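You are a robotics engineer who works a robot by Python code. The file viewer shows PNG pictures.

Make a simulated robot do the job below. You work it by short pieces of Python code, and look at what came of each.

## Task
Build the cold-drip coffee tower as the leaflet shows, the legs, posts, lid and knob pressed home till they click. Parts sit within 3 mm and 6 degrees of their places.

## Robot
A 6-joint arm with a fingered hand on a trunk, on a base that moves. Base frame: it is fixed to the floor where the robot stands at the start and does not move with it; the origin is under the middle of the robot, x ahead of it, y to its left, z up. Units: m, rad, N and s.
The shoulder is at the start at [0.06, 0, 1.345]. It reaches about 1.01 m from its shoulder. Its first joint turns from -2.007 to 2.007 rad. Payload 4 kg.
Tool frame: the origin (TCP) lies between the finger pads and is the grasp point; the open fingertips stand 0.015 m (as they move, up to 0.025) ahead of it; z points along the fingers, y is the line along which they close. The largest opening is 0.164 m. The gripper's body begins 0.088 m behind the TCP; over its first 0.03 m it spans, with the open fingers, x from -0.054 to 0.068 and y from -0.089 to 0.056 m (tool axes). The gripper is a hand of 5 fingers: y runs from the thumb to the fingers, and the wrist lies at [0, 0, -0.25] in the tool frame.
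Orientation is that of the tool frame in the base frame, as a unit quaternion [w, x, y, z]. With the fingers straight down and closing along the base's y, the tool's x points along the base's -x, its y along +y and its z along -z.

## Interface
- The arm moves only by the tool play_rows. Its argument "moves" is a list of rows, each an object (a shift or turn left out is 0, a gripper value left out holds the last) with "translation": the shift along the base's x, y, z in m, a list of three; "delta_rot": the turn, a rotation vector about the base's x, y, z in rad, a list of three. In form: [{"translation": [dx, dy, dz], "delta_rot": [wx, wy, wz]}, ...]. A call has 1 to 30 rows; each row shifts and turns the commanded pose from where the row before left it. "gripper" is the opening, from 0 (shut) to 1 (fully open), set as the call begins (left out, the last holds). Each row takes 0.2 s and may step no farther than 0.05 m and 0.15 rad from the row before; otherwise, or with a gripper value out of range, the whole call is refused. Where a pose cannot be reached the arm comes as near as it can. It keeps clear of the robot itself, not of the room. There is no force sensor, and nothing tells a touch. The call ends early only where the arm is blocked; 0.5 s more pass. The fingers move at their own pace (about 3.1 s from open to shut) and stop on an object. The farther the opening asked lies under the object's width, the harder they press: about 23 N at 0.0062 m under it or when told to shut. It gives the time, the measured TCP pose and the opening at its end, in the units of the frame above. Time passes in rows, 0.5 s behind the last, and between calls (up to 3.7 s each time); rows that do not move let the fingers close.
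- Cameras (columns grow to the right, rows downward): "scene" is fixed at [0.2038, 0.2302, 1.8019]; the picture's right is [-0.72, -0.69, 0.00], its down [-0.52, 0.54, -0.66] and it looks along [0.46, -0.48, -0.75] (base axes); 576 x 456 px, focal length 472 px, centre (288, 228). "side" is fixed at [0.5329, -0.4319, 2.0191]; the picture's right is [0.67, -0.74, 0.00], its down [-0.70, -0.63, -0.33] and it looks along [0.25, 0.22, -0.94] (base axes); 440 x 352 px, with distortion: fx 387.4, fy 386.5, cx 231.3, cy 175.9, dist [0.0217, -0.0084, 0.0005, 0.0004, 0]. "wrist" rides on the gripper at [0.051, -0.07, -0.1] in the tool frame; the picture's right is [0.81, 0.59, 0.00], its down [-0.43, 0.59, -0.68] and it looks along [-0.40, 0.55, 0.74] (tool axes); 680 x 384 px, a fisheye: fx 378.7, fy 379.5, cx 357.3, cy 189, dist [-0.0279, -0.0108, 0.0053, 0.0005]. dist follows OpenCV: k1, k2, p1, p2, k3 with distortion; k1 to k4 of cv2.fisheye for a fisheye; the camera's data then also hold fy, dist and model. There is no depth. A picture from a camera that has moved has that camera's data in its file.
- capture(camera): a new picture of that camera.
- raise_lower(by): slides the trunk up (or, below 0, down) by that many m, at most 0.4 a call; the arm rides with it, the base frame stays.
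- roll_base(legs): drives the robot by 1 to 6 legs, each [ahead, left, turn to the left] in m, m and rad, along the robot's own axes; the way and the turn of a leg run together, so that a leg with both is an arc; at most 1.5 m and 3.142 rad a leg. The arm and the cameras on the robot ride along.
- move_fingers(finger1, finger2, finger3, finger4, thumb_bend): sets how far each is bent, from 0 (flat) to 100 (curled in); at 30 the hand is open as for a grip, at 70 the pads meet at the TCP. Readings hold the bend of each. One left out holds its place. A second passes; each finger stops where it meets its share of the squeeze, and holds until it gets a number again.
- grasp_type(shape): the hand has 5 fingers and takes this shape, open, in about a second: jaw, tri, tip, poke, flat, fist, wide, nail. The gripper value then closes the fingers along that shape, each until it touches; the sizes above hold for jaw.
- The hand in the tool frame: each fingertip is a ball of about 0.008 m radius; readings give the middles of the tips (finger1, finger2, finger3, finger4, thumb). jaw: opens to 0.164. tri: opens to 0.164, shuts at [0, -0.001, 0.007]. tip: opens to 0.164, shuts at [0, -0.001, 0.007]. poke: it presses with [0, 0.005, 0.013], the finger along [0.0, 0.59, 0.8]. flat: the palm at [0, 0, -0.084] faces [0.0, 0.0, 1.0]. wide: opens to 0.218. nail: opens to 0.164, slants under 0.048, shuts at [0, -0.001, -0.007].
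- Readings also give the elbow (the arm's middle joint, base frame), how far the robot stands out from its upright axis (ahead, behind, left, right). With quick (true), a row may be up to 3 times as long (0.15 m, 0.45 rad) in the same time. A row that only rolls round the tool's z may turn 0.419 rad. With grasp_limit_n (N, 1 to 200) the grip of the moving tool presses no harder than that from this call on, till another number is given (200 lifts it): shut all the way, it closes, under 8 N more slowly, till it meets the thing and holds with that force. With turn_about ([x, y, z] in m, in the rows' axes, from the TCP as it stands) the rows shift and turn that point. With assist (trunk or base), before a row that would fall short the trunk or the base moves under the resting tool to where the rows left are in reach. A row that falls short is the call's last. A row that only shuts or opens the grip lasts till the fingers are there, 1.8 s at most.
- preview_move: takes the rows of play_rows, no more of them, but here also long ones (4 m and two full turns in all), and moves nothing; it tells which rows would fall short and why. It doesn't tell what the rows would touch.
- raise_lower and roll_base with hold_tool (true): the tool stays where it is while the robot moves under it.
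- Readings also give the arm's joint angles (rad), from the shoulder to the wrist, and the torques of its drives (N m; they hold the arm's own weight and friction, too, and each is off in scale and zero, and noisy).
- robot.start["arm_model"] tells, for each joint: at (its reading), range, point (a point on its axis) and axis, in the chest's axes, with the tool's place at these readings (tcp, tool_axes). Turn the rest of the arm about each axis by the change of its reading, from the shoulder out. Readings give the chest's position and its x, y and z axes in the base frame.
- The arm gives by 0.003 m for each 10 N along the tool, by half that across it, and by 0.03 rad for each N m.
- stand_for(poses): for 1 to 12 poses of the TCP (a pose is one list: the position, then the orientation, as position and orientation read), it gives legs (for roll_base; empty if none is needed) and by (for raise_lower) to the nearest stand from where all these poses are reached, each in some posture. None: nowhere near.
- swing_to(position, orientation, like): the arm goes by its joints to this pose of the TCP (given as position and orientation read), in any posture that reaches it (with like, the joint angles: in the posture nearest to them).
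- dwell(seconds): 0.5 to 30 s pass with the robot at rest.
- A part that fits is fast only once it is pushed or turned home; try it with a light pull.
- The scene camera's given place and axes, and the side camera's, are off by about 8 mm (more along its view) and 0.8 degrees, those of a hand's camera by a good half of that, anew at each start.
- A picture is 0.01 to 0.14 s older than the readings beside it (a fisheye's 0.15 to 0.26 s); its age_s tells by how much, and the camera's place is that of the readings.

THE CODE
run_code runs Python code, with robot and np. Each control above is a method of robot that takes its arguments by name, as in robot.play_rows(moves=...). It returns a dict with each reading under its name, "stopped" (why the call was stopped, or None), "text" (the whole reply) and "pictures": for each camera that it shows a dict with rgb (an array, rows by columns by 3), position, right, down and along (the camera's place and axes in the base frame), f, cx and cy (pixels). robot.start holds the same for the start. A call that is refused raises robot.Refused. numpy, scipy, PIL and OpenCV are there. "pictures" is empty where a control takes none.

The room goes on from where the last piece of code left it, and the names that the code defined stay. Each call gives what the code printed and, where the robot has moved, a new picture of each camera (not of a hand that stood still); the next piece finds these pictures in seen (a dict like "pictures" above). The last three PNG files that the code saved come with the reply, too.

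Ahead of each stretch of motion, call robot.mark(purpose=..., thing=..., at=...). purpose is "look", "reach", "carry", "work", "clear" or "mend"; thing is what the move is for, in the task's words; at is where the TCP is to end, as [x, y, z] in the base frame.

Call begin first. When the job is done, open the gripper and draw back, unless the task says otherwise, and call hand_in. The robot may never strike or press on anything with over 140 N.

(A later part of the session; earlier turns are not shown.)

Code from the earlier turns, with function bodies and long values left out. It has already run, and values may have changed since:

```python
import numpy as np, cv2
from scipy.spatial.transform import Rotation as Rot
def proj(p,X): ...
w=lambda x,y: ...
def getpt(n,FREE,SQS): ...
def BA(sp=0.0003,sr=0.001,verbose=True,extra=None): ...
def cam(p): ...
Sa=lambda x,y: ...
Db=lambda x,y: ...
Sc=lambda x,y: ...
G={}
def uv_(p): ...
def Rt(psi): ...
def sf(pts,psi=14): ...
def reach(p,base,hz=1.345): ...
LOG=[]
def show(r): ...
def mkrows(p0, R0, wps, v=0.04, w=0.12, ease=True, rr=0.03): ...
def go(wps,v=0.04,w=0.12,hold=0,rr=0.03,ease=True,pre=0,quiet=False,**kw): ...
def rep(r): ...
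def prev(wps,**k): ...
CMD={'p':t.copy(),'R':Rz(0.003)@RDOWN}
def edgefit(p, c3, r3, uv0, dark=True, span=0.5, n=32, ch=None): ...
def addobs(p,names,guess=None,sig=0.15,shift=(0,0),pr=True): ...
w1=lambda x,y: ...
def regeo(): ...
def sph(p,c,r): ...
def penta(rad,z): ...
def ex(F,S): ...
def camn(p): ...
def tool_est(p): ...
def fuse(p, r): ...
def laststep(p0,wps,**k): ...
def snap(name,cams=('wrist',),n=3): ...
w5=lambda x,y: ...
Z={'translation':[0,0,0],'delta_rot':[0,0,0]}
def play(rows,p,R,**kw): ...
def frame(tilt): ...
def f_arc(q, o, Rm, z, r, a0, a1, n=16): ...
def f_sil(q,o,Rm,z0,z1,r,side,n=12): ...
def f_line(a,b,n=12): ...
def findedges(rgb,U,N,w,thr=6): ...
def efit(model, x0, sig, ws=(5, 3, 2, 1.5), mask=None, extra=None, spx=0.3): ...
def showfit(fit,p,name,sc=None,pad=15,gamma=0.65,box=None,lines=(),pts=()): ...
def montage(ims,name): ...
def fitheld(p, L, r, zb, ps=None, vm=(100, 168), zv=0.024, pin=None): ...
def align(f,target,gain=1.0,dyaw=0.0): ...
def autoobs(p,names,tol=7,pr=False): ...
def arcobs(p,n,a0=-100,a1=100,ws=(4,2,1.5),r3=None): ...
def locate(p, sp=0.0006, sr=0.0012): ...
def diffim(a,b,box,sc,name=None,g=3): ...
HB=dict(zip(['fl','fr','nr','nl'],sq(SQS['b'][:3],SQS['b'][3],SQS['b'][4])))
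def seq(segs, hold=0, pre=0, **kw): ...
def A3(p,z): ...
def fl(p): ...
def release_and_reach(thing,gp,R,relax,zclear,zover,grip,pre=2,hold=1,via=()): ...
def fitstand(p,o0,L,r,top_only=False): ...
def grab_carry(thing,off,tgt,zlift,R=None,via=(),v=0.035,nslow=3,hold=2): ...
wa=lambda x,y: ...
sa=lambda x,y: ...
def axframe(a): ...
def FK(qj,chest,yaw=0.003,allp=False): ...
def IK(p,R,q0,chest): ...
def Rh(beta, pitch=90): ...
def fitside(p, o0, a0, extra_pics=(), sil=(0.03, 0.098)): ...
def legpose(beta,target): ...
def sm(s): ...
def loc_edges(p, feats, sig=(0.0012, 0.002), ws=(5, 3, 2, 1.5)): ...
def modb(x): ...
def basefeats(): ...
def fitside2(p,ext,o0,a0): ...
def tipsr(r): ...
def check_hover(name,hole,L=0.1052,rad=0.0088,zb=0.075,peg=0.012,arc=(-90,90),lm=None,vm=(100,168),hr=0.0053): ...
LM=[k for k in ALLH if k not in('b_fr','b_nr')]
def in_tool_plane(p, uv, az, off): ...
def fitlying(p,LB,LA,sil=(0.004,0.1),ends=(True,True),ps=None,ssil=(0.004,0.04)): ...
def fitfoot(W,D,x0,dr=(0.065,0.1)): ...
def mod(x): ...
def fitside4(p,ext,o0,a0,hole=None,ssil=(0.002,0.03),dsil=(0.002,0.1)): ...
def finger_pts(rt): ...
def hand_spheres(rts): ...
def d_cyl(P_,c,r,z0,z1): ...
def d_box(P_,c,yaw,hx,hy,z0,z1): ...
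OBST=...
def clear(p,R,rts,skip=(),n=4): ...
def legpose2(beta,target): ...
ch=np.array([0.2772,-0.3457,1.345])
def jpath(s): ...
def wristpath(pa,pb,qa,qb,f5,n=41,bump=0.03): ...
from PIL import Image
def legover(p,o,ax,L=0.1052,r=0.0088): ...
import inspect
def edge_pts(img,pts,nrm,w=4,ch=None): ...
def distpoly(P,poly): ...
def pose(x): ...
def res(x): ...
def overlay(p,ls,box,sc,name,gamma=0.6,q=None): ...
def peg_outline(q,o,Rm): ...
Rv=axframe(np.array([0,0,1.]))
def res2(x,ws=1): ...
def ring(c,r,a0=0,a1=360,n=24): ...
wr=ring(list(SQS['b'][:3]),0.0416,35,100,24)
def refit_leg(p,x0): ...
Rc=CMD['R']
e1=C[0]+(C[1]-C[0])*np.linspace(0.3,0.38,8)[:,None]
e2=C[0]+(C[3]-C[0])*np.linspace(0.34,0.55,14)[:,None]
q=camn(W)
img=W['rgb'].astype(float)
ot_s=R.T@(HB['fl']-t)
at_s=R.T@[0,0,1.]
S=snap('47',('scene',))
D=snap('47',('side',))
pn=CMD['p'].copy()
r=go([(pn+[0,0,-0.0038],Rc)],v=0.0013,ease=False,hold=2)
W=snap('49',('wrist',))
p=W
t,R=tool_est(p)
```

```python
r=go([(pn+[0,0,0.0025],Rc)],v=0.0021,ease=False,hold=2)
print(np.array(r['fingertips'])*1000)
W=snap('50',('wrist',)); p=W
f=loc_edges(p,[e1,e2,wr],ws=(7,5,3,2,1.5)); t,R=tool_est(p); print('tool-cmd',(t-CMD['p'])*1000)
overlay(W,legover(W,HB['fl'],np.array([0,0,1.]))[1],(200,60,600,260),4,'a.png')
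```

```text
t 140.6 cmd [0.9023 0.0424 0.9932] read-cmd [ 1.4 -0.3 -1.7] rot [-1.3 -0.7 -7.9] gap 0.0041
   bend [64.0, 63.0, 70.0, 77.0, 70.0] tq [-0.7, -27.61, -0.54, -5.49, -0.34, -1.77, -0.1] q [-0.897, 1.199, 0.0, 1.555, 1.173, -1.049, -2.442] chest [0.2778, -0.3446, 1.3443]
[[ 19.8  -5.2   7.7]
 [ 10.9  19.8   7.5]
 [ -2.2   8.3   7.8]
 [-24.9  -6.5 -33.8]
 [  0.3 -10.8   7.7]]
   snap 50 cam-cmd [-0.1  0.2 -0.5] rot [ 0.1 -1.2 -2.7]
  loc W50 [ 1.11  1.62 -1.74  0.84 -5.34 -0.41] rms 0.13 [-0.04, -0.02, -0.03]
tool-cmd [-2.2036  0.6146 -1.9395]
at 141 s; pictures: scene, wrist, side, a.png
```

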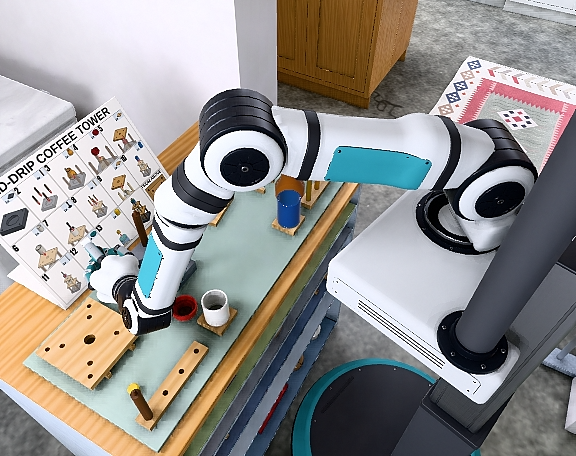

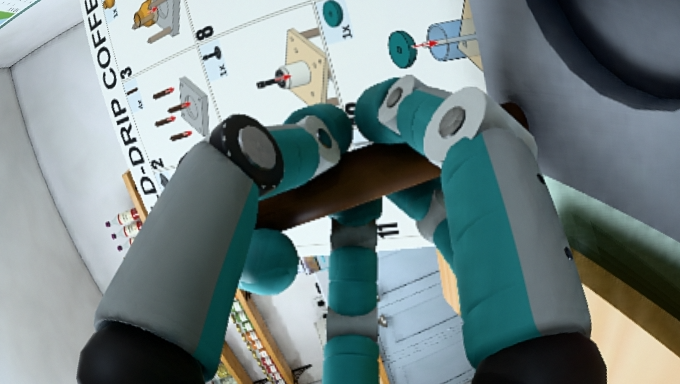

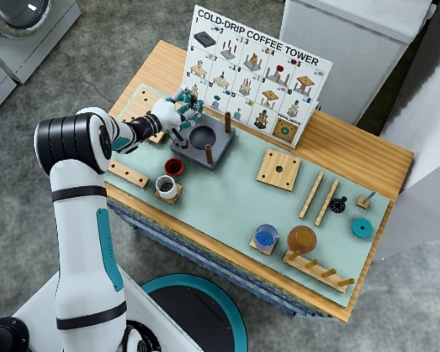

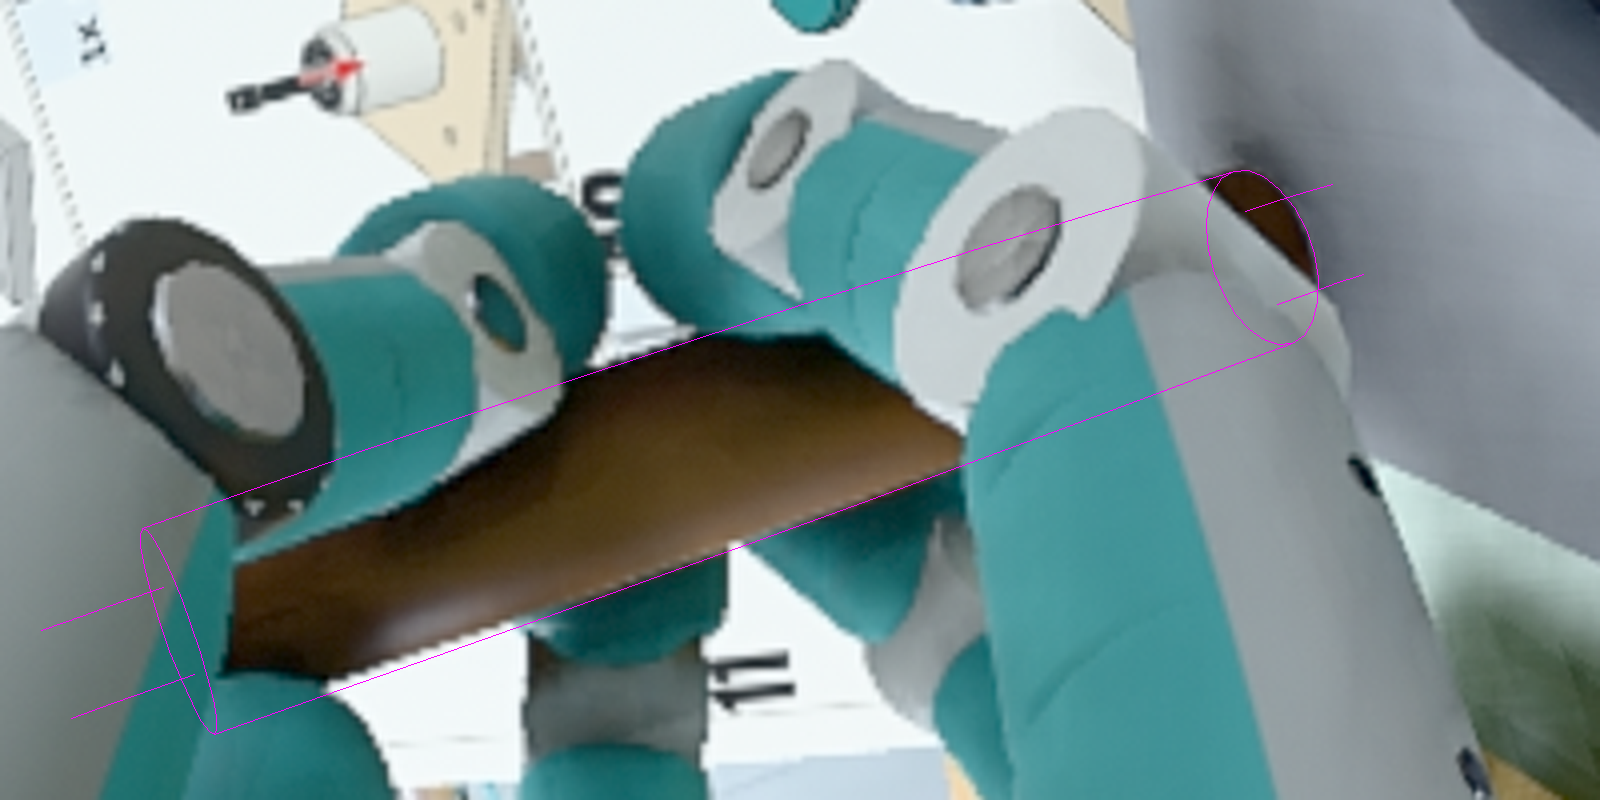

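```python
r=LOG[-1]; qn=np.array(r['joint_angles']) if 'joint_angles' in r else None
print([k for k in r.keys()])
print(ch)
print({k:np.round(v,4) for k,v in G.items() if 'leg' in k} if isinstance(G,dict) else G)
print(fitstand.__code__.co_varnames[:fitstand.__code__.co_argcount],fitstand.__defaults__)
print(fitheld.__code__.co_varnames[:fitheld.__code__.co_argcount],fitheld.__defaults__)
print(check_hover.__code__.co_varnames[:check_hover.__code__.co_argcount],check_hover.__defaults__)
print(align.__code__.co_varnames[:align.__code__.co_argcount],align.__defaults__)
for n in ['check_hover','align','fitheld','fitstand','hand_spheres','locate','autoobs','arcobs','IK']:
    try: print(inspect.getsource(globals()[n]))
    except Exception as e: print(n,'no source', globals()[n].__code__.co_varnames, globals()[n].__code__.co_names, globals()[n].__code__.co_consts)
```

```text
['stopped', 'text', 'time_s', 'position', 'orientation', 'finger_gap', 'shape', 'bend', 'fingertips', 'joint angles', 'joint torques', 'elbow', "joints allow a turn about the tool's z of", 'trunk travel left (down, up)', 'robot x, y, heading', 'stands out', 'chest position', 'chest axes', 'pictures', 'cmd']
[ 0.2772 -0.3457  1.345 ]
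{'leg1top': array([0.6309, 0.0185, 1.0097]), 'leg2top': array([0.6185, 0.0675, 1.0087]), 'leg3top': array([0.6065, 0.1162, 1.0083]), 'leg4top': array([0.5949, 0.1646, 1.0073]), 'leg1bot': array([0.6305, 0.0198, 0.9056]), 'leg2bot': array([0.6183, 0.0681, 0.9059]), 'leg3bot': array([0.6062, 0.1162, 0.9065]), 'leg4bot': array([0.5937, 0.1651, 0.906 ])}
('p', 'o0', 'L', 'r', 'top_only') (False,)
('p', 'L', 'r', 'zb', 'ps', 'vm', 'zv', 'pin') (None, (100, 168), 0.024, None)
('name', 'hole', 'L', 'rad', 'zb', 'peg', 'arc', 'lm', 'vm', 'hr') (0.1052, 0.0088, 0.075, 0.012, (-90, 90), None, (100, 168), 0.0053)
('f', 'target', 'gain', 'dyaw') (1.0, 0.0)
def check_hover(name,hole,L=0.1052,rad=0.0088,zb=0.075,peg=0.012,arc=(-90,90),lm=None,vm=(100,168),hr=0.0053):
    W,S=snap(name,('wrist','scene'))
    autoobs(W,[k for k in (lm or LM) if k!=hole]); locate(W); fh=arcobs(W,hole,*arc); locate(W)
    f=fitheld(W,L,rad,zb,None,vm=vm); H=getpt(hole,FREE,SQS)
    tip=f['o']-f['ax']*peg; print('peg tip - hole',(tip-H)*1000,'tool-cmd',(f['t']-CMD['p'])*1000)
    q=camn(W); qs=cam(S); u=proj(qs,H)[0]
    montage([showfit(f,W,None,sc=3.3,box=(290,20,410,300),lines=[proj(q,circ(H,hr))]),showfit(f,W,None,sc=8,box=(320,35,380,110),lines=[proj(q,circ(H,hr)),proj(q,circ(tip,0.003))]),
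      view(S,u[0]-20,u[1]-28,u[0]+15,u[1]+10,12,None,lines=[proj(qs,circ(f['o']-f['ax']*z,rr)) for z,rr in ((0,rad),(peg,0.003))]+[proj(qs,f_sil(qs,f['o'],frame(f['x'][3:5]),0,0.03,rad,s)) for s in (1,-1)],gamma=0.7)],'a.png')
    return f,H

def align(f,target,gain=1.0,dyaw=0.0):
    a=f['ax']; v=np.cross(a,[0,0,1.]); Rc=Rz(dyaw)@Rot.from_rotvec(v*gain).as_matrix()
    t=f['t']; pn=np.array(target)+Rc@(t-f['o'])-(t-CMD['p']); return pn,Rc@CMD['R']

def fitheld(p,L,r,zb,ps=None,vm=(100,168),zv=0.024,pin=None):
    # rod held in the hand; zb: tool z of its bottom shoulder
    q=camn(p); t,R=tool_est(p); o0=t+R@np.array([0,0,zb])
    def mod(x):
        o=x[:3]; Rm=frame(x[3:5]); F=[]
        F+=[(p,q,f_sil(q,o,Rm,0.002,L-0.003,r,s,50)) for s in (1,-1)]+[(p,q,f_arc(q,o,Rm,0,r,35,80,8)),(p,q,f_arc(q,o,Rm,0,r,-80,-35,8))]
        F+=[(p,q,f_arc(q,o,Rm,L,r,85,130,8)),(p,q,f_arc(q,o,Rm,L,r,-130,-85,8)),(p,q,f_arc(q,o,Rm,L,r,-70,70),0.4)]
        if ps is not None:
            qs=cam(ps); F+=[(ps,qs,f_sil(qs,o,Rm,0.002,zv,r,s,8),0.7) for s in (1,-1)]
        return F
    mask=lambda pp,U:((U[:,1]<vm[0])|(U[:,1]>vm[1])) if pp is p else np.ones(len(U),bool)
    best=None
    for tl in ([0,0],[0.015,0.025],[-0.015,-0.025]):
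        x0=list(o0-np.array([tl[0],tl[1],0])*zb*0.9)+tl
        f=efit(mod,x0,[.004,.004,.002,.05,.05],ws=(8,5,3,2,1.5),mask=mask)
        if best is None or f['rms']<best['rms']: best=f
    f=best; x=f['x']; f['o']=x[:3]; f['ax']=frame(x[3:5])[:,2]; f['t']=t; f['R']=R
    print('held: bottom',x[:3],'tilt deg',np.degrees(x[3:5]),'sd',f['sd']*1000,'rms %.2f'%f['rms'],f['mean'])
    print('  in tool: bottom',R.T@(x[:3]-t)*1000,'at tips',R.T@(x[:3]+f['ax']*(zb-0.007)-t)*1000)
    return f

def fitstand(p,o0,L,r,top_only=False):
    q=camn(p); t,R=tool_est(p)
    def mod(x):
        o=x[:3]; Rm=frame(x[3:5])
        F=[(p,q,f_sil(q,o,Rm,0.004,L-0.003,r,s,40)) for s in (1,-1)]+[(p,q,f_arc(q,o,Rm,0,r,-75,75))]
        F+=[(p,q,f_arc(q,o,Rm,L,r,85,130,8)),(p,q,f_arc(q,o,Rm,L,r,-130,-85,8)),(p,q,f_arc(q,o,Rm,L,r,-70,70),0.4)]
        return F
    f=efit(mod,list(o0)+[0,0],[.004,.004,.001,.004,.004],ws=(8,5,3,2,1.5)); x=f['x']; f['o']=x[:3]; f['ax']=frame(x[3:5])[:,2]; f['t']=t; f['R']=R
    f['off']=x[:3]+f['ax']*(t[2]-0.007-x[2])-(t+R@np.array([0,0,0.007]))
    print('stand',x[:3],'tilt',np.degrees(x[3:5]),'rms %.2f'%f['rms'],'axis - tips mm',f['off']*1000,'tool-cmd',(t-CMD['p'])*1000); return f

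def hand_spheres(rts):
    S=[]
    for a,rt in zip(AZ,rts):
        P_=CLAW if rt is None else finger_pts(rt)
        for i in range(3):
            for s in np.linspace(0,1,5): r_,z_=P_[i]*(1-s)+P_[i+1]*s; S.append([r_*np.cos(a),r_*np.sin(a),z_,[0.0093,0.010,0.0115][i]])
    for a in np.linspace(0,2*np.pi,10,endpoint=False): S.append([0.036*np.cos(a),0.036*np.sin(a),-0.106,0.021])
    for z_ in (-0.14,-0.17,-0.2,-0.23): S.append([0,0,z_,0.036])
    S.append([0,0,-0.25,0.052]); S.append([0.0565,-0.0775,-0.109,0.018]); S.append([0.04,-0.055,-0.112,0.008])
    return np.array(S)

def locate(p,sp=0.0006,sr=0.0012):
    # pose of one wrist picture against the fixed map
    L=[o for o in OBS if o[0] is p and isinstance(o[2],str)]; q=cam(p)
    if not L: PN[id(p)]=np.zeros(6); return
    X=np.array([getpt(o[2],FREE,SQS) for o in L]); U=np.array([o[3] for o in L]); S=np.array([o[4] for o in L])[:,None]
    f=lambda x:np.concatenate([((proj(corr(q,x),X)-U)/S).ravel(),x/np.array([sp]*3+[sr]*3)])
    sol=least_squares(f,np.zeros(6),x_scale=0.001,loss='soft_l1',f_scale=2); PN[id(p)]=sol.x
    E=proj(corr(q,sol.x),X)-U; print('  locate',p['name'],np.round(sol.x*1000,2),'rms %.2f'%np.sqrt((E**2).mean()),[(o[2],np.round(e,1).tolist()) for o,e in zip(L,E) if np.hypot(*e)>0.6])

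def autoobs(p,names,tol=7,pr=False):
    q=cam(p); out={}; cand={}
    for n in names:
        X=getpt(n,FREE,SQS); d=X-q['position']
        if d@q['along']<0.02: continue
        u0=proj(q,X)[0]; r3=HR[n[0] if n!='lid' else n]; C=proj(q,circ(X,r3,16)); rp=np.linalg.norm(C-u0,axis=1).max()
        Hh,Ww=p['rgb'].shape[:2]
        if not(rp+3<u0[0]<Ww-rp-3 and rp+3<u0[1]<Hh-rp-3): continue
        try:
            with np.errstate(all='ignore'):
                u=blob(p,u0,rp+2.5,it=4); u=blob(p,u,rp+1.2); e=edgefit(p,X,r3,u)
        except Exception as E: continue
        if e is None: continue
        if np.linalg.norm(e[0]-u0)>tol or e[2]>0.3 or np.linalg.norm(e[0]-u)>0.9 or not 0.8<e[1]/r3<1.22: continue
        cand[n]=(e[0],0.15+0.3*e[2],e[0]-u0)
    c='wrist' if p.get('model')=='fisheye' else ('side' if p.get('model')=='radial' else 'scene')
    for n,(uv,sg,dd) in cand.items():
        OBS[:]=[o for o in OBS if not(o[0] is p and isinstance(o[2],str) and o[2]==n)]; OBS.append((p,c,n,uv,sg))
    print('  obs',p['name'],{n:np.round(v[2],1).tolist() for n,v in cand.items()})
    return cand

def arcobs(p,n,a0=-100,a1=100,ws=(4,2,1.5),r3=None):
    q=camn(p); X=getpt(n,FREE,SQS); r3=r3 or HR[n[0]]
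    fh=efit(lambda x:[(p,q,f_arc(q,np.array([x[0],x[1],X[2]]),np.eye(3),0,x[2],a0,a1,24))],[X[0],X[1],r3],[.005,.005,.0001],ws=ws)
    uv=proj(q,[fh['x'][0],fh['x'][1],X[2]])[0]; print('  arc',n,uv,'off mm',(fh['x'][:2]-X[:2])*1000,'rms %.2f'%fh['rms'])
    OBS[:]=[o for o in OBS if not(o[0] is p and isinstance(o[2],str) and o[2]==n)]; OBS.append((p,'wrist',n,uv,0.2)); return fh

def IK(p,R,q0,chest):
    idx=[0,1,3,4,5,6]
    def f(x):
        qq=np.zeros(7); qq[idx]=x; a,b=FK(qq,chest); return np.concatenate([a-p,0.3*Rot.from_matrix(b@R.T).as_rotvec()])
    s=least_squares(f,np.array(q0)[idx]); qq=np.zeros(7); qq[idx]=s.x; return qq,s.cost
at 141 s; pictures: none, as the robot has not moved
```

```python
def cyl(c,r,z0,z1):
    c=np.array(c[:2],float)
    def fn(P):
        dr=np.linalg.norm(P[:,:2]-c,axis=1)-r; dz=np.maximum(z0-P[:,2],P[:,2]-z1)
        return np.where((dr>0)&(dz>0),np.hypot(dr,dz),np.maximum(dr,dz))
    return fn
def legobs(c,r=0.0088,z0=0.92,z1=1.0277,rp=0.00375,hp=0.011):
    a=cyl(c,r,z0,z1); b=cyl(c,rp,z1,z1+hp); return lambda P:np.minimum(a(P),b(P))
OBST['leg_fl']=legobs(HB['fl'])
t,R=tool_est(W); off=t-CMD['p']; off[2]=0
rts=[0.0486,0.0486,0.0486,None,0.0486]
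pr=CMD['p']-CMD['R'][:,2]*0.05+[0,0,0.022]
for s_ in np.linspace(0,1,6):
    pp=CMD['p']+(pr-CMD['p'])*s_+off; print(round(s_,1),clear(pp,R,rts))
qn=np.array(LOG[-1]['joint angles'])
qa,c_=IK(pr,CMD['R'],qn,ch); print(np.round(qa,3),c_)
L4=np.array([0.594,0.1645]); pb=np.array([L4[0]+0.001,L4[1]-0.001,1.06]); Rb=Rt(14)
qb,c_=IK(pb,Rb,[-1.1,0.7,0,1.5,0,0.8,-0.7],ch); print(np.round(qb,3),c_)
s0=-qa[5]/(qb[5]-qa[5]); print('q6 zero at',s0)
poses,Q=wristpath(pr,pb,qa,qb,lambda s:qa[4]*(1-sm(min(1,s/(s0-0.06))))+qb[4]*s,bump=0.045)
for k in range(0,41,4): print(k,np.round(poses[k][0],3),np.round(Q[k],2),clear(poses[k][0],poses[k][1],[0.0486]*5,n=3))
```

```text
0.0 [('leg_fl', -1.1), ('base', 18.4), ('deck', 19.6), ('leg_nr', 38.9)]
0.2 [('leg_fl', 8.9), ('deck', 26.5), ('base', 26.8), ('leg_nr', 44.1)]
0.4 [('leg_fl', 14.5), ('deck', 34.0), ('base', 35.2), ('leg_nr', 50.2)]
0.6 [('leg_fl', 21.6), ('deck', 41.2), ('base', 43.7), ('leg_nr', 56.9)]
0.8 [('leg_fl', 29.5), ('deck', 48.1), ('base', 52.1), ('leg_nr', 64.6)]
1.0 [('leg_fl', 37.4), ('deck', 55.3), ('base', 60.5), ('leg_nr', 73.4)]
[-0.971  1.068  0.     1.714  1.233 -1.081 -2.427] 2.454604028766735e-18
[-1.098  0.739  0.     1.653  0.001  0.749 -0.715] 1.8691639063108902e-16
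q6 zero at 0.5908180509058791
0 [0.856 0.048 1.032] [-0.97  1.07  0.    1.71  1.23 -1.08 -2.43] [('leg_fl', 30.7), ('deck', 55.4), ('base', 59.9)]
4 [0.839 0.055 1.048] [-0.95  0.92  0.    1.86  1.12 -0.9  -2.26] [('leg_fl', 42.8), ('base', 76.7), ('leg_nr', 77.2)]
8 [0.816 0.065 1.063] [-0.9   0.78  0.    2.01  0.84 -0.72 -2.08] [('leg_fl', 52.4), ('leg_nr', 81.1), ('base', 92.2)]
12 [0.788 0.078 1.076] [-0.85  0.67  0.    2.1   0.5  -0.53 -1.91] [('leg_fl', 70.7), ('leg_nr', 89.9), ('base', 107.2)]
16 [0.758 0.091 1.085] [-0.83  0.59  0.    2.12  0.19 -0.35 -1.74] [('leg_fl', 97.8), ('leg_nr', 107.6), ('leg4', 109.4)]
20 [0.725 0.106 1.091] [-0.86  0.55  0.    2.1   0.01 -0.17 -1.57] [('leg4', 87.8), ('cup', 129.1), ('leg_fl', 129.4)]
24 [0.693 0.12  1.092] [-0.91  0.53  0.    2.06  0.    0.02 -1.4 ] [('leg4', 67.5), ('cup', 140.3), ('deck', 147.8)]
28 [0.662 0.134 1.089] [-0.97  0.54  0.    1.99  0.    0.2  -1.23] [('leg4', 50.3), ('deck', 154.7), ('cup', 157.5)]
32 [0.635 0.146 1.082] [-1.02  0.58  0.    1.9   0.    0.38 -1.06] [('leg4', 44.1), ('deck', 158.9), ('mat', 162.6)]
36 [0.612 0.156 1.072] [-1.07  0.65  0.    1.78  0.    0.57 -0.89] [('leg4', 40.1), ('deck', 153.1), ('mat', 159.1)]
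40 [0.595 0.163 1.06 ] [-1.1   0.74  0.    1.65  0.    0.75 -0.71] [('leg4', 40.8), ('deck', 146.1), ('mat', 153.2)]
at 141 s; pictures: none, as the robot has not moved
```

```python
robot.mark(purpose='clear',thing='third leg',at=[float(x) for x in pr])
r=robot.move_fingers(finger1=50,finger2=50,finger3=50,thumb_bend=50); r['cmd']=(CMD['p'].copy(),CMD['R'].copy()); LOG.append(r); rep(r); print(tipsr(r))
ok=min(np.hypot(*np.array(r['fingertips'])[[0,1,2,4],:2].T))>0.038
if ok:
    r=go([(pr,CMD['R'])],v=0.018,w=0.1)
    def rows_from(poses,n,p0,R0):
        # resample a pose list with eased timing
        from scipy.spatial.transform import Slerp
        P=np.array([x[0] for x in poses]); Rs=Rot.from_matrix([x[1] for x in poses]); ss=np.linspace(0,1,len(poses)); sl=Slerp(ss,Rs)
        vv=np.minimum(np.minimum(np.arange(1,n+1)/3.,np.arange(n,0,-1)/3.),1); s=np.clip(np.cumsum(vv)/vv.sum(),0,1); rows=[]; p,R=p0,R0
        for x in s:
            pp=np.array([np.interp(x,ss,P[:,k]) for k in range(3)]); RR=sl(x).as_matrix()
            rows.append({'translation':(pp-p).tolist(),'delta_rot':Rot.from_matrix(RR@R.T).as_rotvec().tolist()}); p,R=pp,RR
        return rows,p,R
    rows,pe,Re=rows_from(poses,26,CMD['p'],CMD['R'])
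    print(max(np.linalg.norm(x['translation']) for x in rows),max(np.linalg.norm(x['delta_rot']) for x in rows),pe-pb,Rot.from_matrix(Re@Rb.T).as_rotvec())
    pv=robot.preview_move(moves=rows); print(pv['text'])
    if 'every row is in reach' in pv['text'] and max(np.linalg.norm(x['delta_rot']) for x in rows)<0.15:
        robot.mark(purpose='reach',thing='fourth leg',at=[0.594,0.1645,0.98])
        r=play(rows+[Z],pe,Re,gripper=0.28); print(r['shape'],tipsr(r))
```

```text
t 141.9 cmd [0.9023 0.0424 0.9932] read-cmd [-1.2  1.3 -0.1] rot [-0.2  3.3 -3.1] gap 0.0198
   bend [58.0, 56.0, 65.0, 77.0, 60.0] tq [-0.25, -25.2, -0.24, -5.56, -0.31, -1.07, -0.12] q [-0.897, 1.194, 0.0, 1.555, 1.178, -1.044, -2.449] chest [0.2778, -0.3454, 1.3443]
('r', array([32.5, 35. , 19.2, 25.7, 26.3]), 'z', array([  8.9,   8.4,   7. , -33.8,   5.2]))
at 142 s; pictures: scene, wrist, side
```

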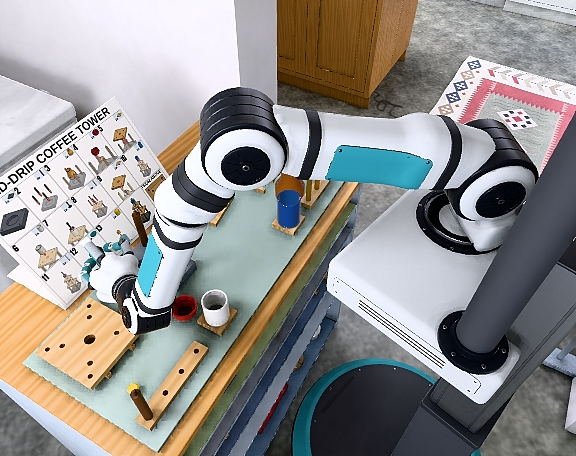

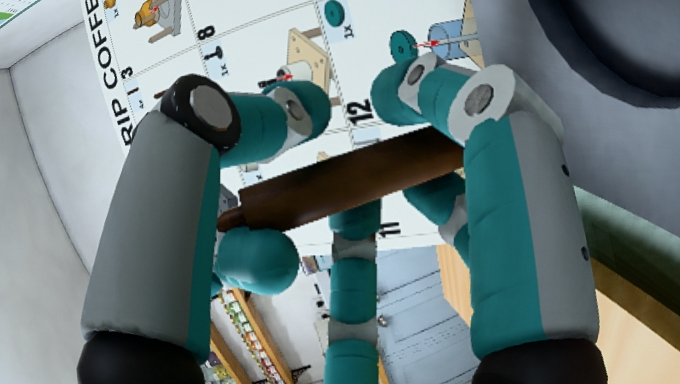

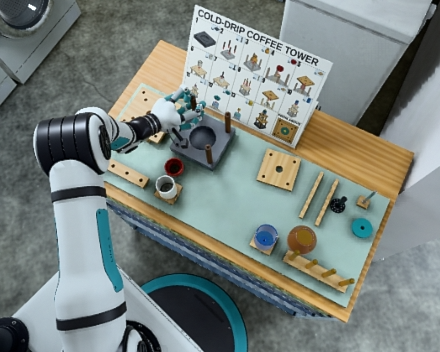

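```python
r=robot.capture(camera='wrist'); print(r['time_s'],r['bend'],tipsr(r))
def rows_from(poses,n,p0,R0):
    from scipy.spatial.transform import Slerp
    P=np.array([x[0] for x in poses]); Rs=Rot.from_matrix([x[1] for x in poses]); ss=np.linspace(0,1,len(poses)); sl=Slerp(ss,Rs)
    vv=np.minimum(np.minimum(np.arange(1,n+1)/3.,np.arange(n,0,-1)/3.),1); s=np.clip(np.cumsum(vv)/vv.sum(),0,1); rows=[]; p,R=p0,R0
    for x in s:
        pp=np.array([np.interp(x,ss,P[:,k]) for k in range(3)]); RR=sl(x).as_matrix()
        rows.append({'translation':(pp-p).tolist(),'delta_rot':Rot.from_matrix(RR@R.T).as_rotvec().tolist()}); p,R=pp,RR
    return rows,p,R
rows,pe,Re=rows_from(poses,26,pr,CMD['R'])
print(max(np.linalg.norm(x['translation']) for x in rows),max(np.linalg.norm(x['delta_rot']) for x in rows),pe-pb,Rot.from_matrix(Re@Rb.T).as_rotvec())
rows0,_,_=mkrows(CMD['p'],CMD['R'],[(pr,CMD['R'])],v=0.018,w=0.1); print(len(rows0))
print(robot.preview_move(moves=[{'translation':(pr-CMD['p']).tolist()}]+rows)['text'])
```

```text
Traceback (most recent call last):
  File "code99", line 1, in <module>
    r=robot.capture(camera='wrist'); print(r['time_s'],r['bend'],tipsr(r))
                                           ~^^^^^^^^^^
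KeyError: 'time_s'
at 142 s; pictures: none, as the robot has not moved
```

```python
print(r.keys(), r['text'])
Image.fromarray(r['pictures']['wrist']['rgb']).save('a.png')
def rows_from(poses,n,p0,R0):
    from scipy.spatial.transform import Slerp
    P=np.array([x[0] for x in poses]); Rs=Rot.from_matrix([x[1] for x in poses]); ss=np.linspace(0,1,len(poses)); sl=Slerp(ss,Rs)
    vv=np.minimum(np.minimum(np.arange(1,n+1)/3.,np.arange(n,0,-1)/3.),1); s=np.clip(np.cumsum(vv)/vv.sum(),0,1); rows=[]; p,R=p0,R0
    for x in s:
        pp=np.array([np.interp(x,ss,P[:,k]) for k in range(3)]); RR=sl(x).as_matrix()
        rows.append({'translation':(pp-p).tolist(),'delta_rot':Rot.from_matrix(RR@R.T).as_rotvec().tolist()}); p,R=pp,RR
    return rows,p,R
rows,pe,Re=rows_from(poses,26,pr,CMD['R'])
print(max(np.linalg.norm(x['translation']) for x in rows),max(np.linalg.norm(x['delta_rot']) for x in rows),pe-pb,Rot.from_matrix(Re@Rb.T).as_rotvec())
rows0,_,_=mkrows(CMD['p'],CMD['R'],[(pr,CMD['R'])],v=0.018,w=0.1); print(len(rows0))
print(robot.preview_move(moves=[{'translation':(pr-CMD['p']).tolist()}]+rows)['text'])
```

```text
dict_keys(['stopped', 'text', 'taken', 'pictures']) taken
0.014942003953674343 0.10118387291779853 [ 0. -0.  0.] [-0.  0. -0.]
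5
every row is in reach
fingertips at the last pose, as now bent (base frame): [[0.568, 0.148, 1.051], [0.57, 0.19, 1.052], [0.601, 0.184, 1.053], [0.622, 0.164, 1.094], [0.602, 0.139, 1.054]]
at 142 s; pictures: scene, wrist, side, a.png
```

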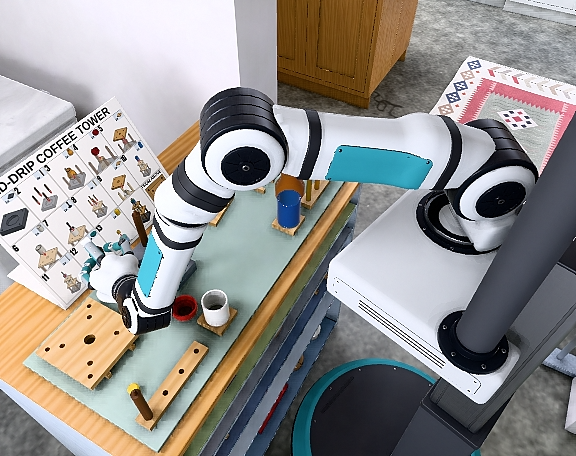

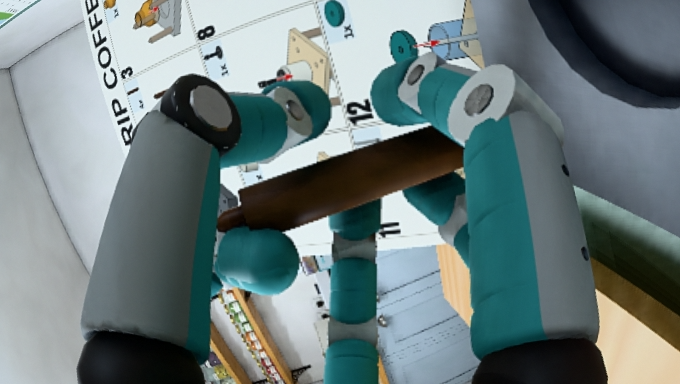

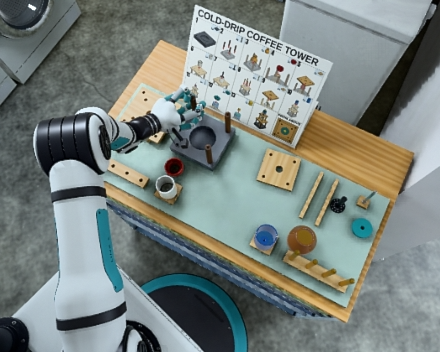

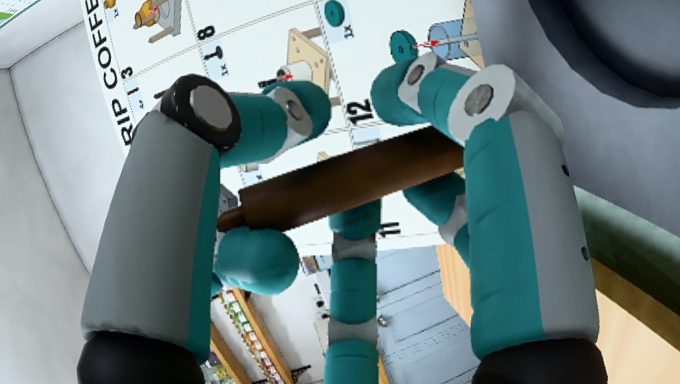

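```python
r=play([Z]*2,CMD['p'],CMD['R']); print(tipsr(r))
if min(np.hypot(*np.array(r['fingertips'])[[0,1,2,4],:2].T))>0.033:
    r=go([(pr,CMD['R'])],v=0.018,w=0.1); print(tipsr(r))
    rows,pe,Re=rows_from(poses,21,CMD['p'],CMD['R'])
    print(max(np.linalg.norm(x['delta_rot']) for x in rows))
    robot.mark(purpose='reach',thing='fourth leg',at=[0.594,0.1645,0.98])
    r=play(rows+[Z],pe,Re,gripper=0.28); print(r['shape'],tipsr(r))
```

```text
t 142.8 cmd [0.9023 0.0424 0.9932] read-cmd [-1.2  1.3 -0.2] rot [-1.   4.2 -6.2] gap 0.0423
   bend [51.0, 51.0, 61.0, 77.0, 50.0] tq [-0.36, -24.99, -0.11, -5.76, -0.25, -1.11, -0.12] q [-0.897, 1.194, 0.0, 1.555, 1.178, -1.044, -2.449] chest [0.2778, -0.3454, 1.3443]
('r', array([46.5, 47.1, 28.4, 25.7, 50.9]), 'z', array([  8.7,   8.4,   5.5, -33.8,   7.1]))
at 143 s; pictures: scene, wrist, side
```

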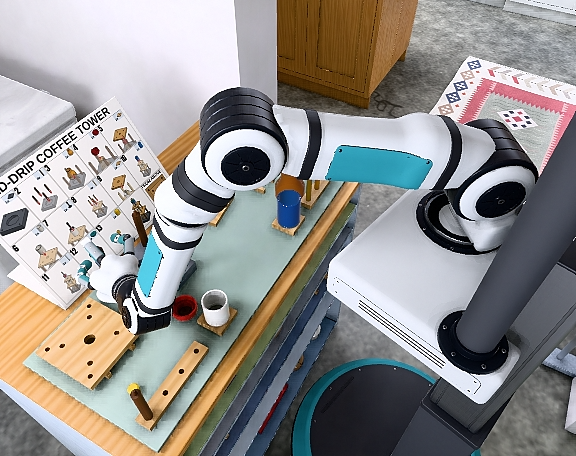

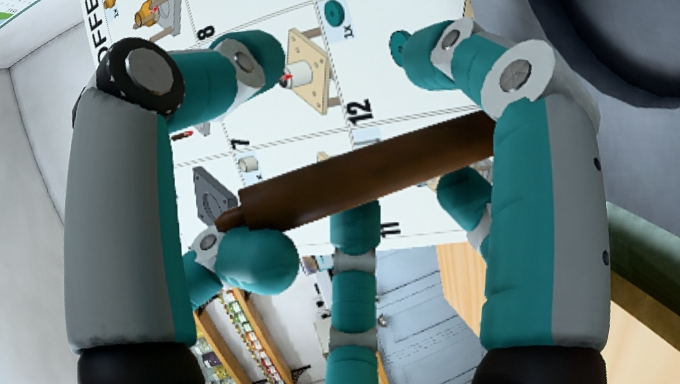

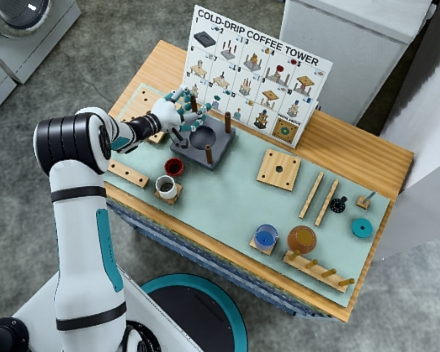

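```python
r=go([(pr,CMD['R'])],v=0.018,w=0.1); print(tipsr(r))
if not r['stopped']:
    rows,pe,Re=rows_from(poses,21,CMD['p'],CMD['R'])
    print(max(np.linalg.norm(x['delta_rot']) for x in rows))
    robot.mark(purpose='reach',thing='fourth leg',at=[0.594,0.1645,0.98])
    r=play(rows+[Z],pe,Re,gripper=0.28); print(r['shape'],tipsr(r))
```

```text
t 144.3 cmd [0.8555 0.0477 1.0321] read-cmd [-0.2  1.9  0.8] rot [-1.   4.2 -6.2] gap 0.0427
   bend [50.0, 50.0, 50.0, 78.0, 50.0] tq [-0.4, -23.86, -0.11, -5.77, -0.38, -1.25, -0.13] q [-0.976, 1.063, 0.0, 1.71, 1.244, -1.077, -2.435] chest [0.2776, -0.3454, 1.3443]
('r', array([49.6, 48.3, 50.1, 25.2, 48.8]), 'z', array([  7.7,   6.4,   6.8, -34.1,   6. ]))
0.1271680494555784
t 149.1 cmd [0.595  0.1635 1.06  ] read-cmd [ 0.2  1.  -0.7] rot [-0.5  4.  -1.8] gap 0.0000
   bend [75.0, 75.0, 75.0, 76.0, 84.0] tq [-1.14, -23.5, -0.59, -8.16, -0.04, 0.1, -0.07] q [-1.1, 0.738, 0.0, 1.648, 0.003, 0.754, -0.716] chest [0.276, -0.3445, 1.3442]
poke ('r', array([27. , 27.1, 26.8, 26.2,  0.2]), 'z', array([-31.7, -32. , -31.4, -31.7,   5.8]))
at 149 s; pictures: scene, wrist, side
```

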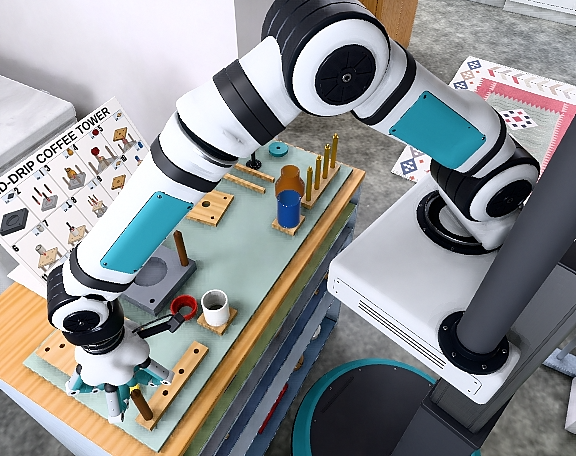

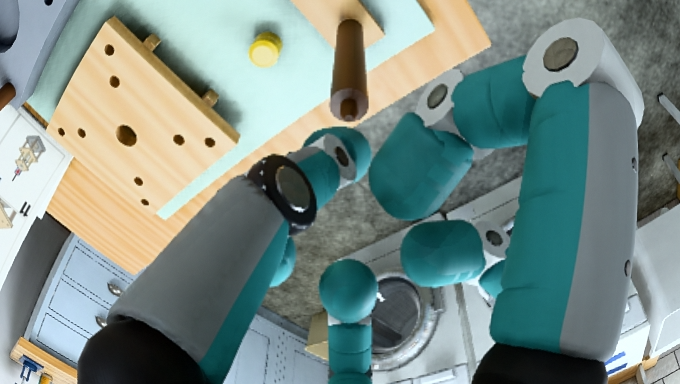

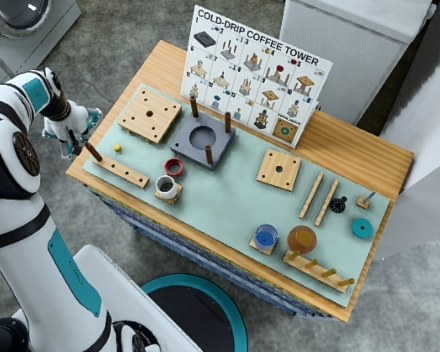

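```python
print(LM)
W=snap('51',('wrist',)); 
autoobs(W,[k for k in LM if k[0] in 'd']); locate(W)
f=fitstand(W,[0.5937,0.1651,0.9045],0.1052,0.0088)
showfit(f,W,'a.png',sc=5)
print(f['o'],f['o']+f['ax']*0.075)
```

```text
['b_fl', 'b_nl', 'd_fl', 'd_fr', 'd_nr', 'd_nl', 'e_fl', 'e_fr', 'e_nr', 'e_nl', 'u_fl', 'u_fr', 'u_nr', 'u_nl']
   snap 51 cam-cmd [-0.8 -0.5 -0.2] rot [ 0.4  3.  -2.7]
  obs W51 {'d_fl': [0.5, -0.2], 'd_fr': [0.6, 0.4], 'd_nr': [0.3, 0.4], 'd_nl': [0.3, -0.2]}
  locate W51 [ 0.24  0.09 -0.66  0.68  0.79 -1.25] rms 0.11 []
stand [0.5941 0.1643 0.904 ] tilt [-0.0082  0.2072] rms 0.21 axis - tips mm [-0.3671  1.2669 -0.001 ] tool-cmd [-0.5626  0.0246  0.1784]
[0.5941 0.1643 0.904 ] [0.5941 0.1645 0.979 ]
at 149 s; pictures: a.png
```

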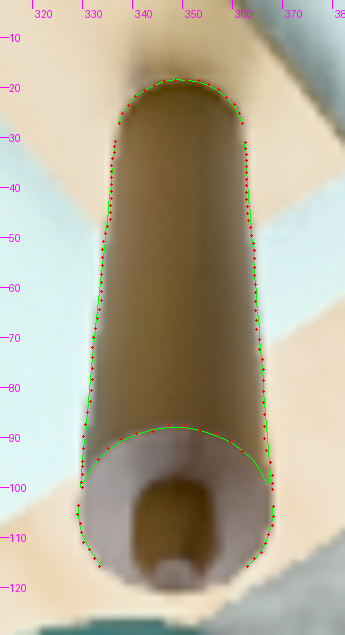

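```python
r=robot.grasp_type(shape='jaw'); print(r['shape'],tipsr(r))
pg=np.array([0.5946,0.1645,0.980])
r=go([(pg,Rt(14))],v=0.018,hold=12,gripper=0.086,grasp_limit_n=200); print(tipsr(r))
```

```text
jaw ('r', array([87.7, 88.8, 88.5, 88.2, 84.4]), 'z', array([7.2, 6.9, 6.9, 6.6, 7.4]))
t 154.0 cmd [0.5946 0.1645 0.98  ] read-cmd [1.2 1.2 0.3] rot [-0.5  4.  -1.8] gap 0.0227
   bend [68.0, 69.0, 69.0, 68.0, 64.0] tq [-0.69, -24.89, -0.5, -7.26, -0.04, 0.15, -0.1] q [-1.1, 0.901, 0.0, 1.602, 0.005, 0.637, -0.717] chest [0.2761, -0.3442, 1.3442]
('r', array([14. , 11.7, 12.2, 14.8, 16. ]), 'z', array([4.8, 3.9, 5. , 6.4, 3.2]))
at 154 s; pictures: scene, wrist, side
```

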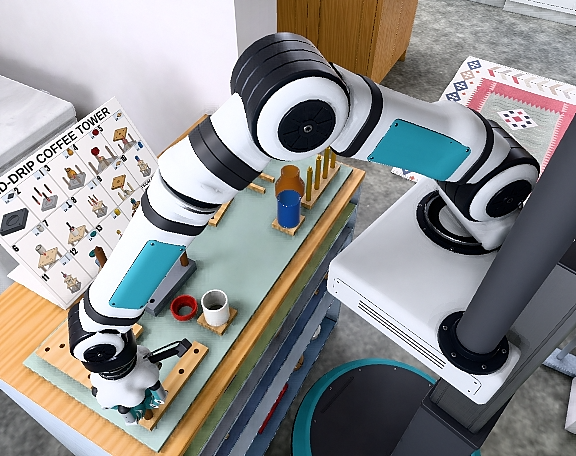

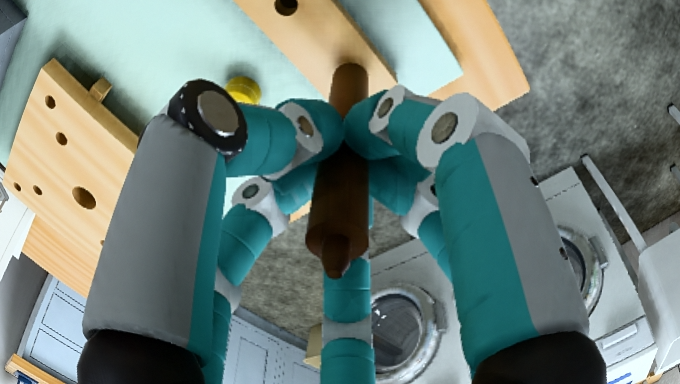

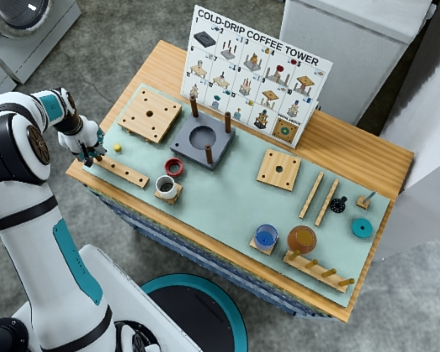

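```python
r=play([Z]*3,CMD['p'],CMD['R']); print(tipsr(r))
W=snap('52',('wrist',)); autoobs(W,[k for k in LM if k[0] in 'd']); locate(W)
f=fitheld(W,0.1052,0.0088,0.076); showfit(f,W,'a.png',sc=4)
```

```text
t 154.8 cmd [0.5946 0.1645 0.98  ] read-cmd [1.2 1.2 0.3] rot [-0.5  4.  -1.8] gap 0.0226
   bend [68.0, 69.0, 69.0, 68.0, 64.0] tq [-0.7, -24.52, -0.16, -7.3, -0.04, 0.14, -0.05] q [-1.1, 0.901, 0.0, 1.602, 0.005, 0.637, -0.717] chest [0.2761, -0.3442, 1.3442]
('r', array([14. , 11.7, 12.2, 14.8, 16. ]), 'z', array([4.8, 3.9, 5. , 6.4, 3.2]))
   snap 52 cam-cmd [0.3 0.8 2.3] rot [ 1.2  2.4 -0.7]
  obs W52 {'d_fr': [0.7, 1.7], 'd_nr': [0.6, 2.0]}
  locate W52 [-0.27 -0.95 -0.38 -0.65  0.68 -0.91] rms 0.04 []
held: bottom [0.5932 0.1632 0.9075] tilt deg [ 1.3117 -1.8455] sd [0.0494 0.0843 0.1314 0.8296 1.4882] rms 0.11 [-0.09, 0.03, -0.06, 0.08, 0.1, 0.06, 0.56]
  in tool: bottom [ 2.0259 -0.7415 73.3526] at tips [ 1.2528 -3.2222  4.4015]
at 155 s; pictures: scene, wrist, side, a.png
```

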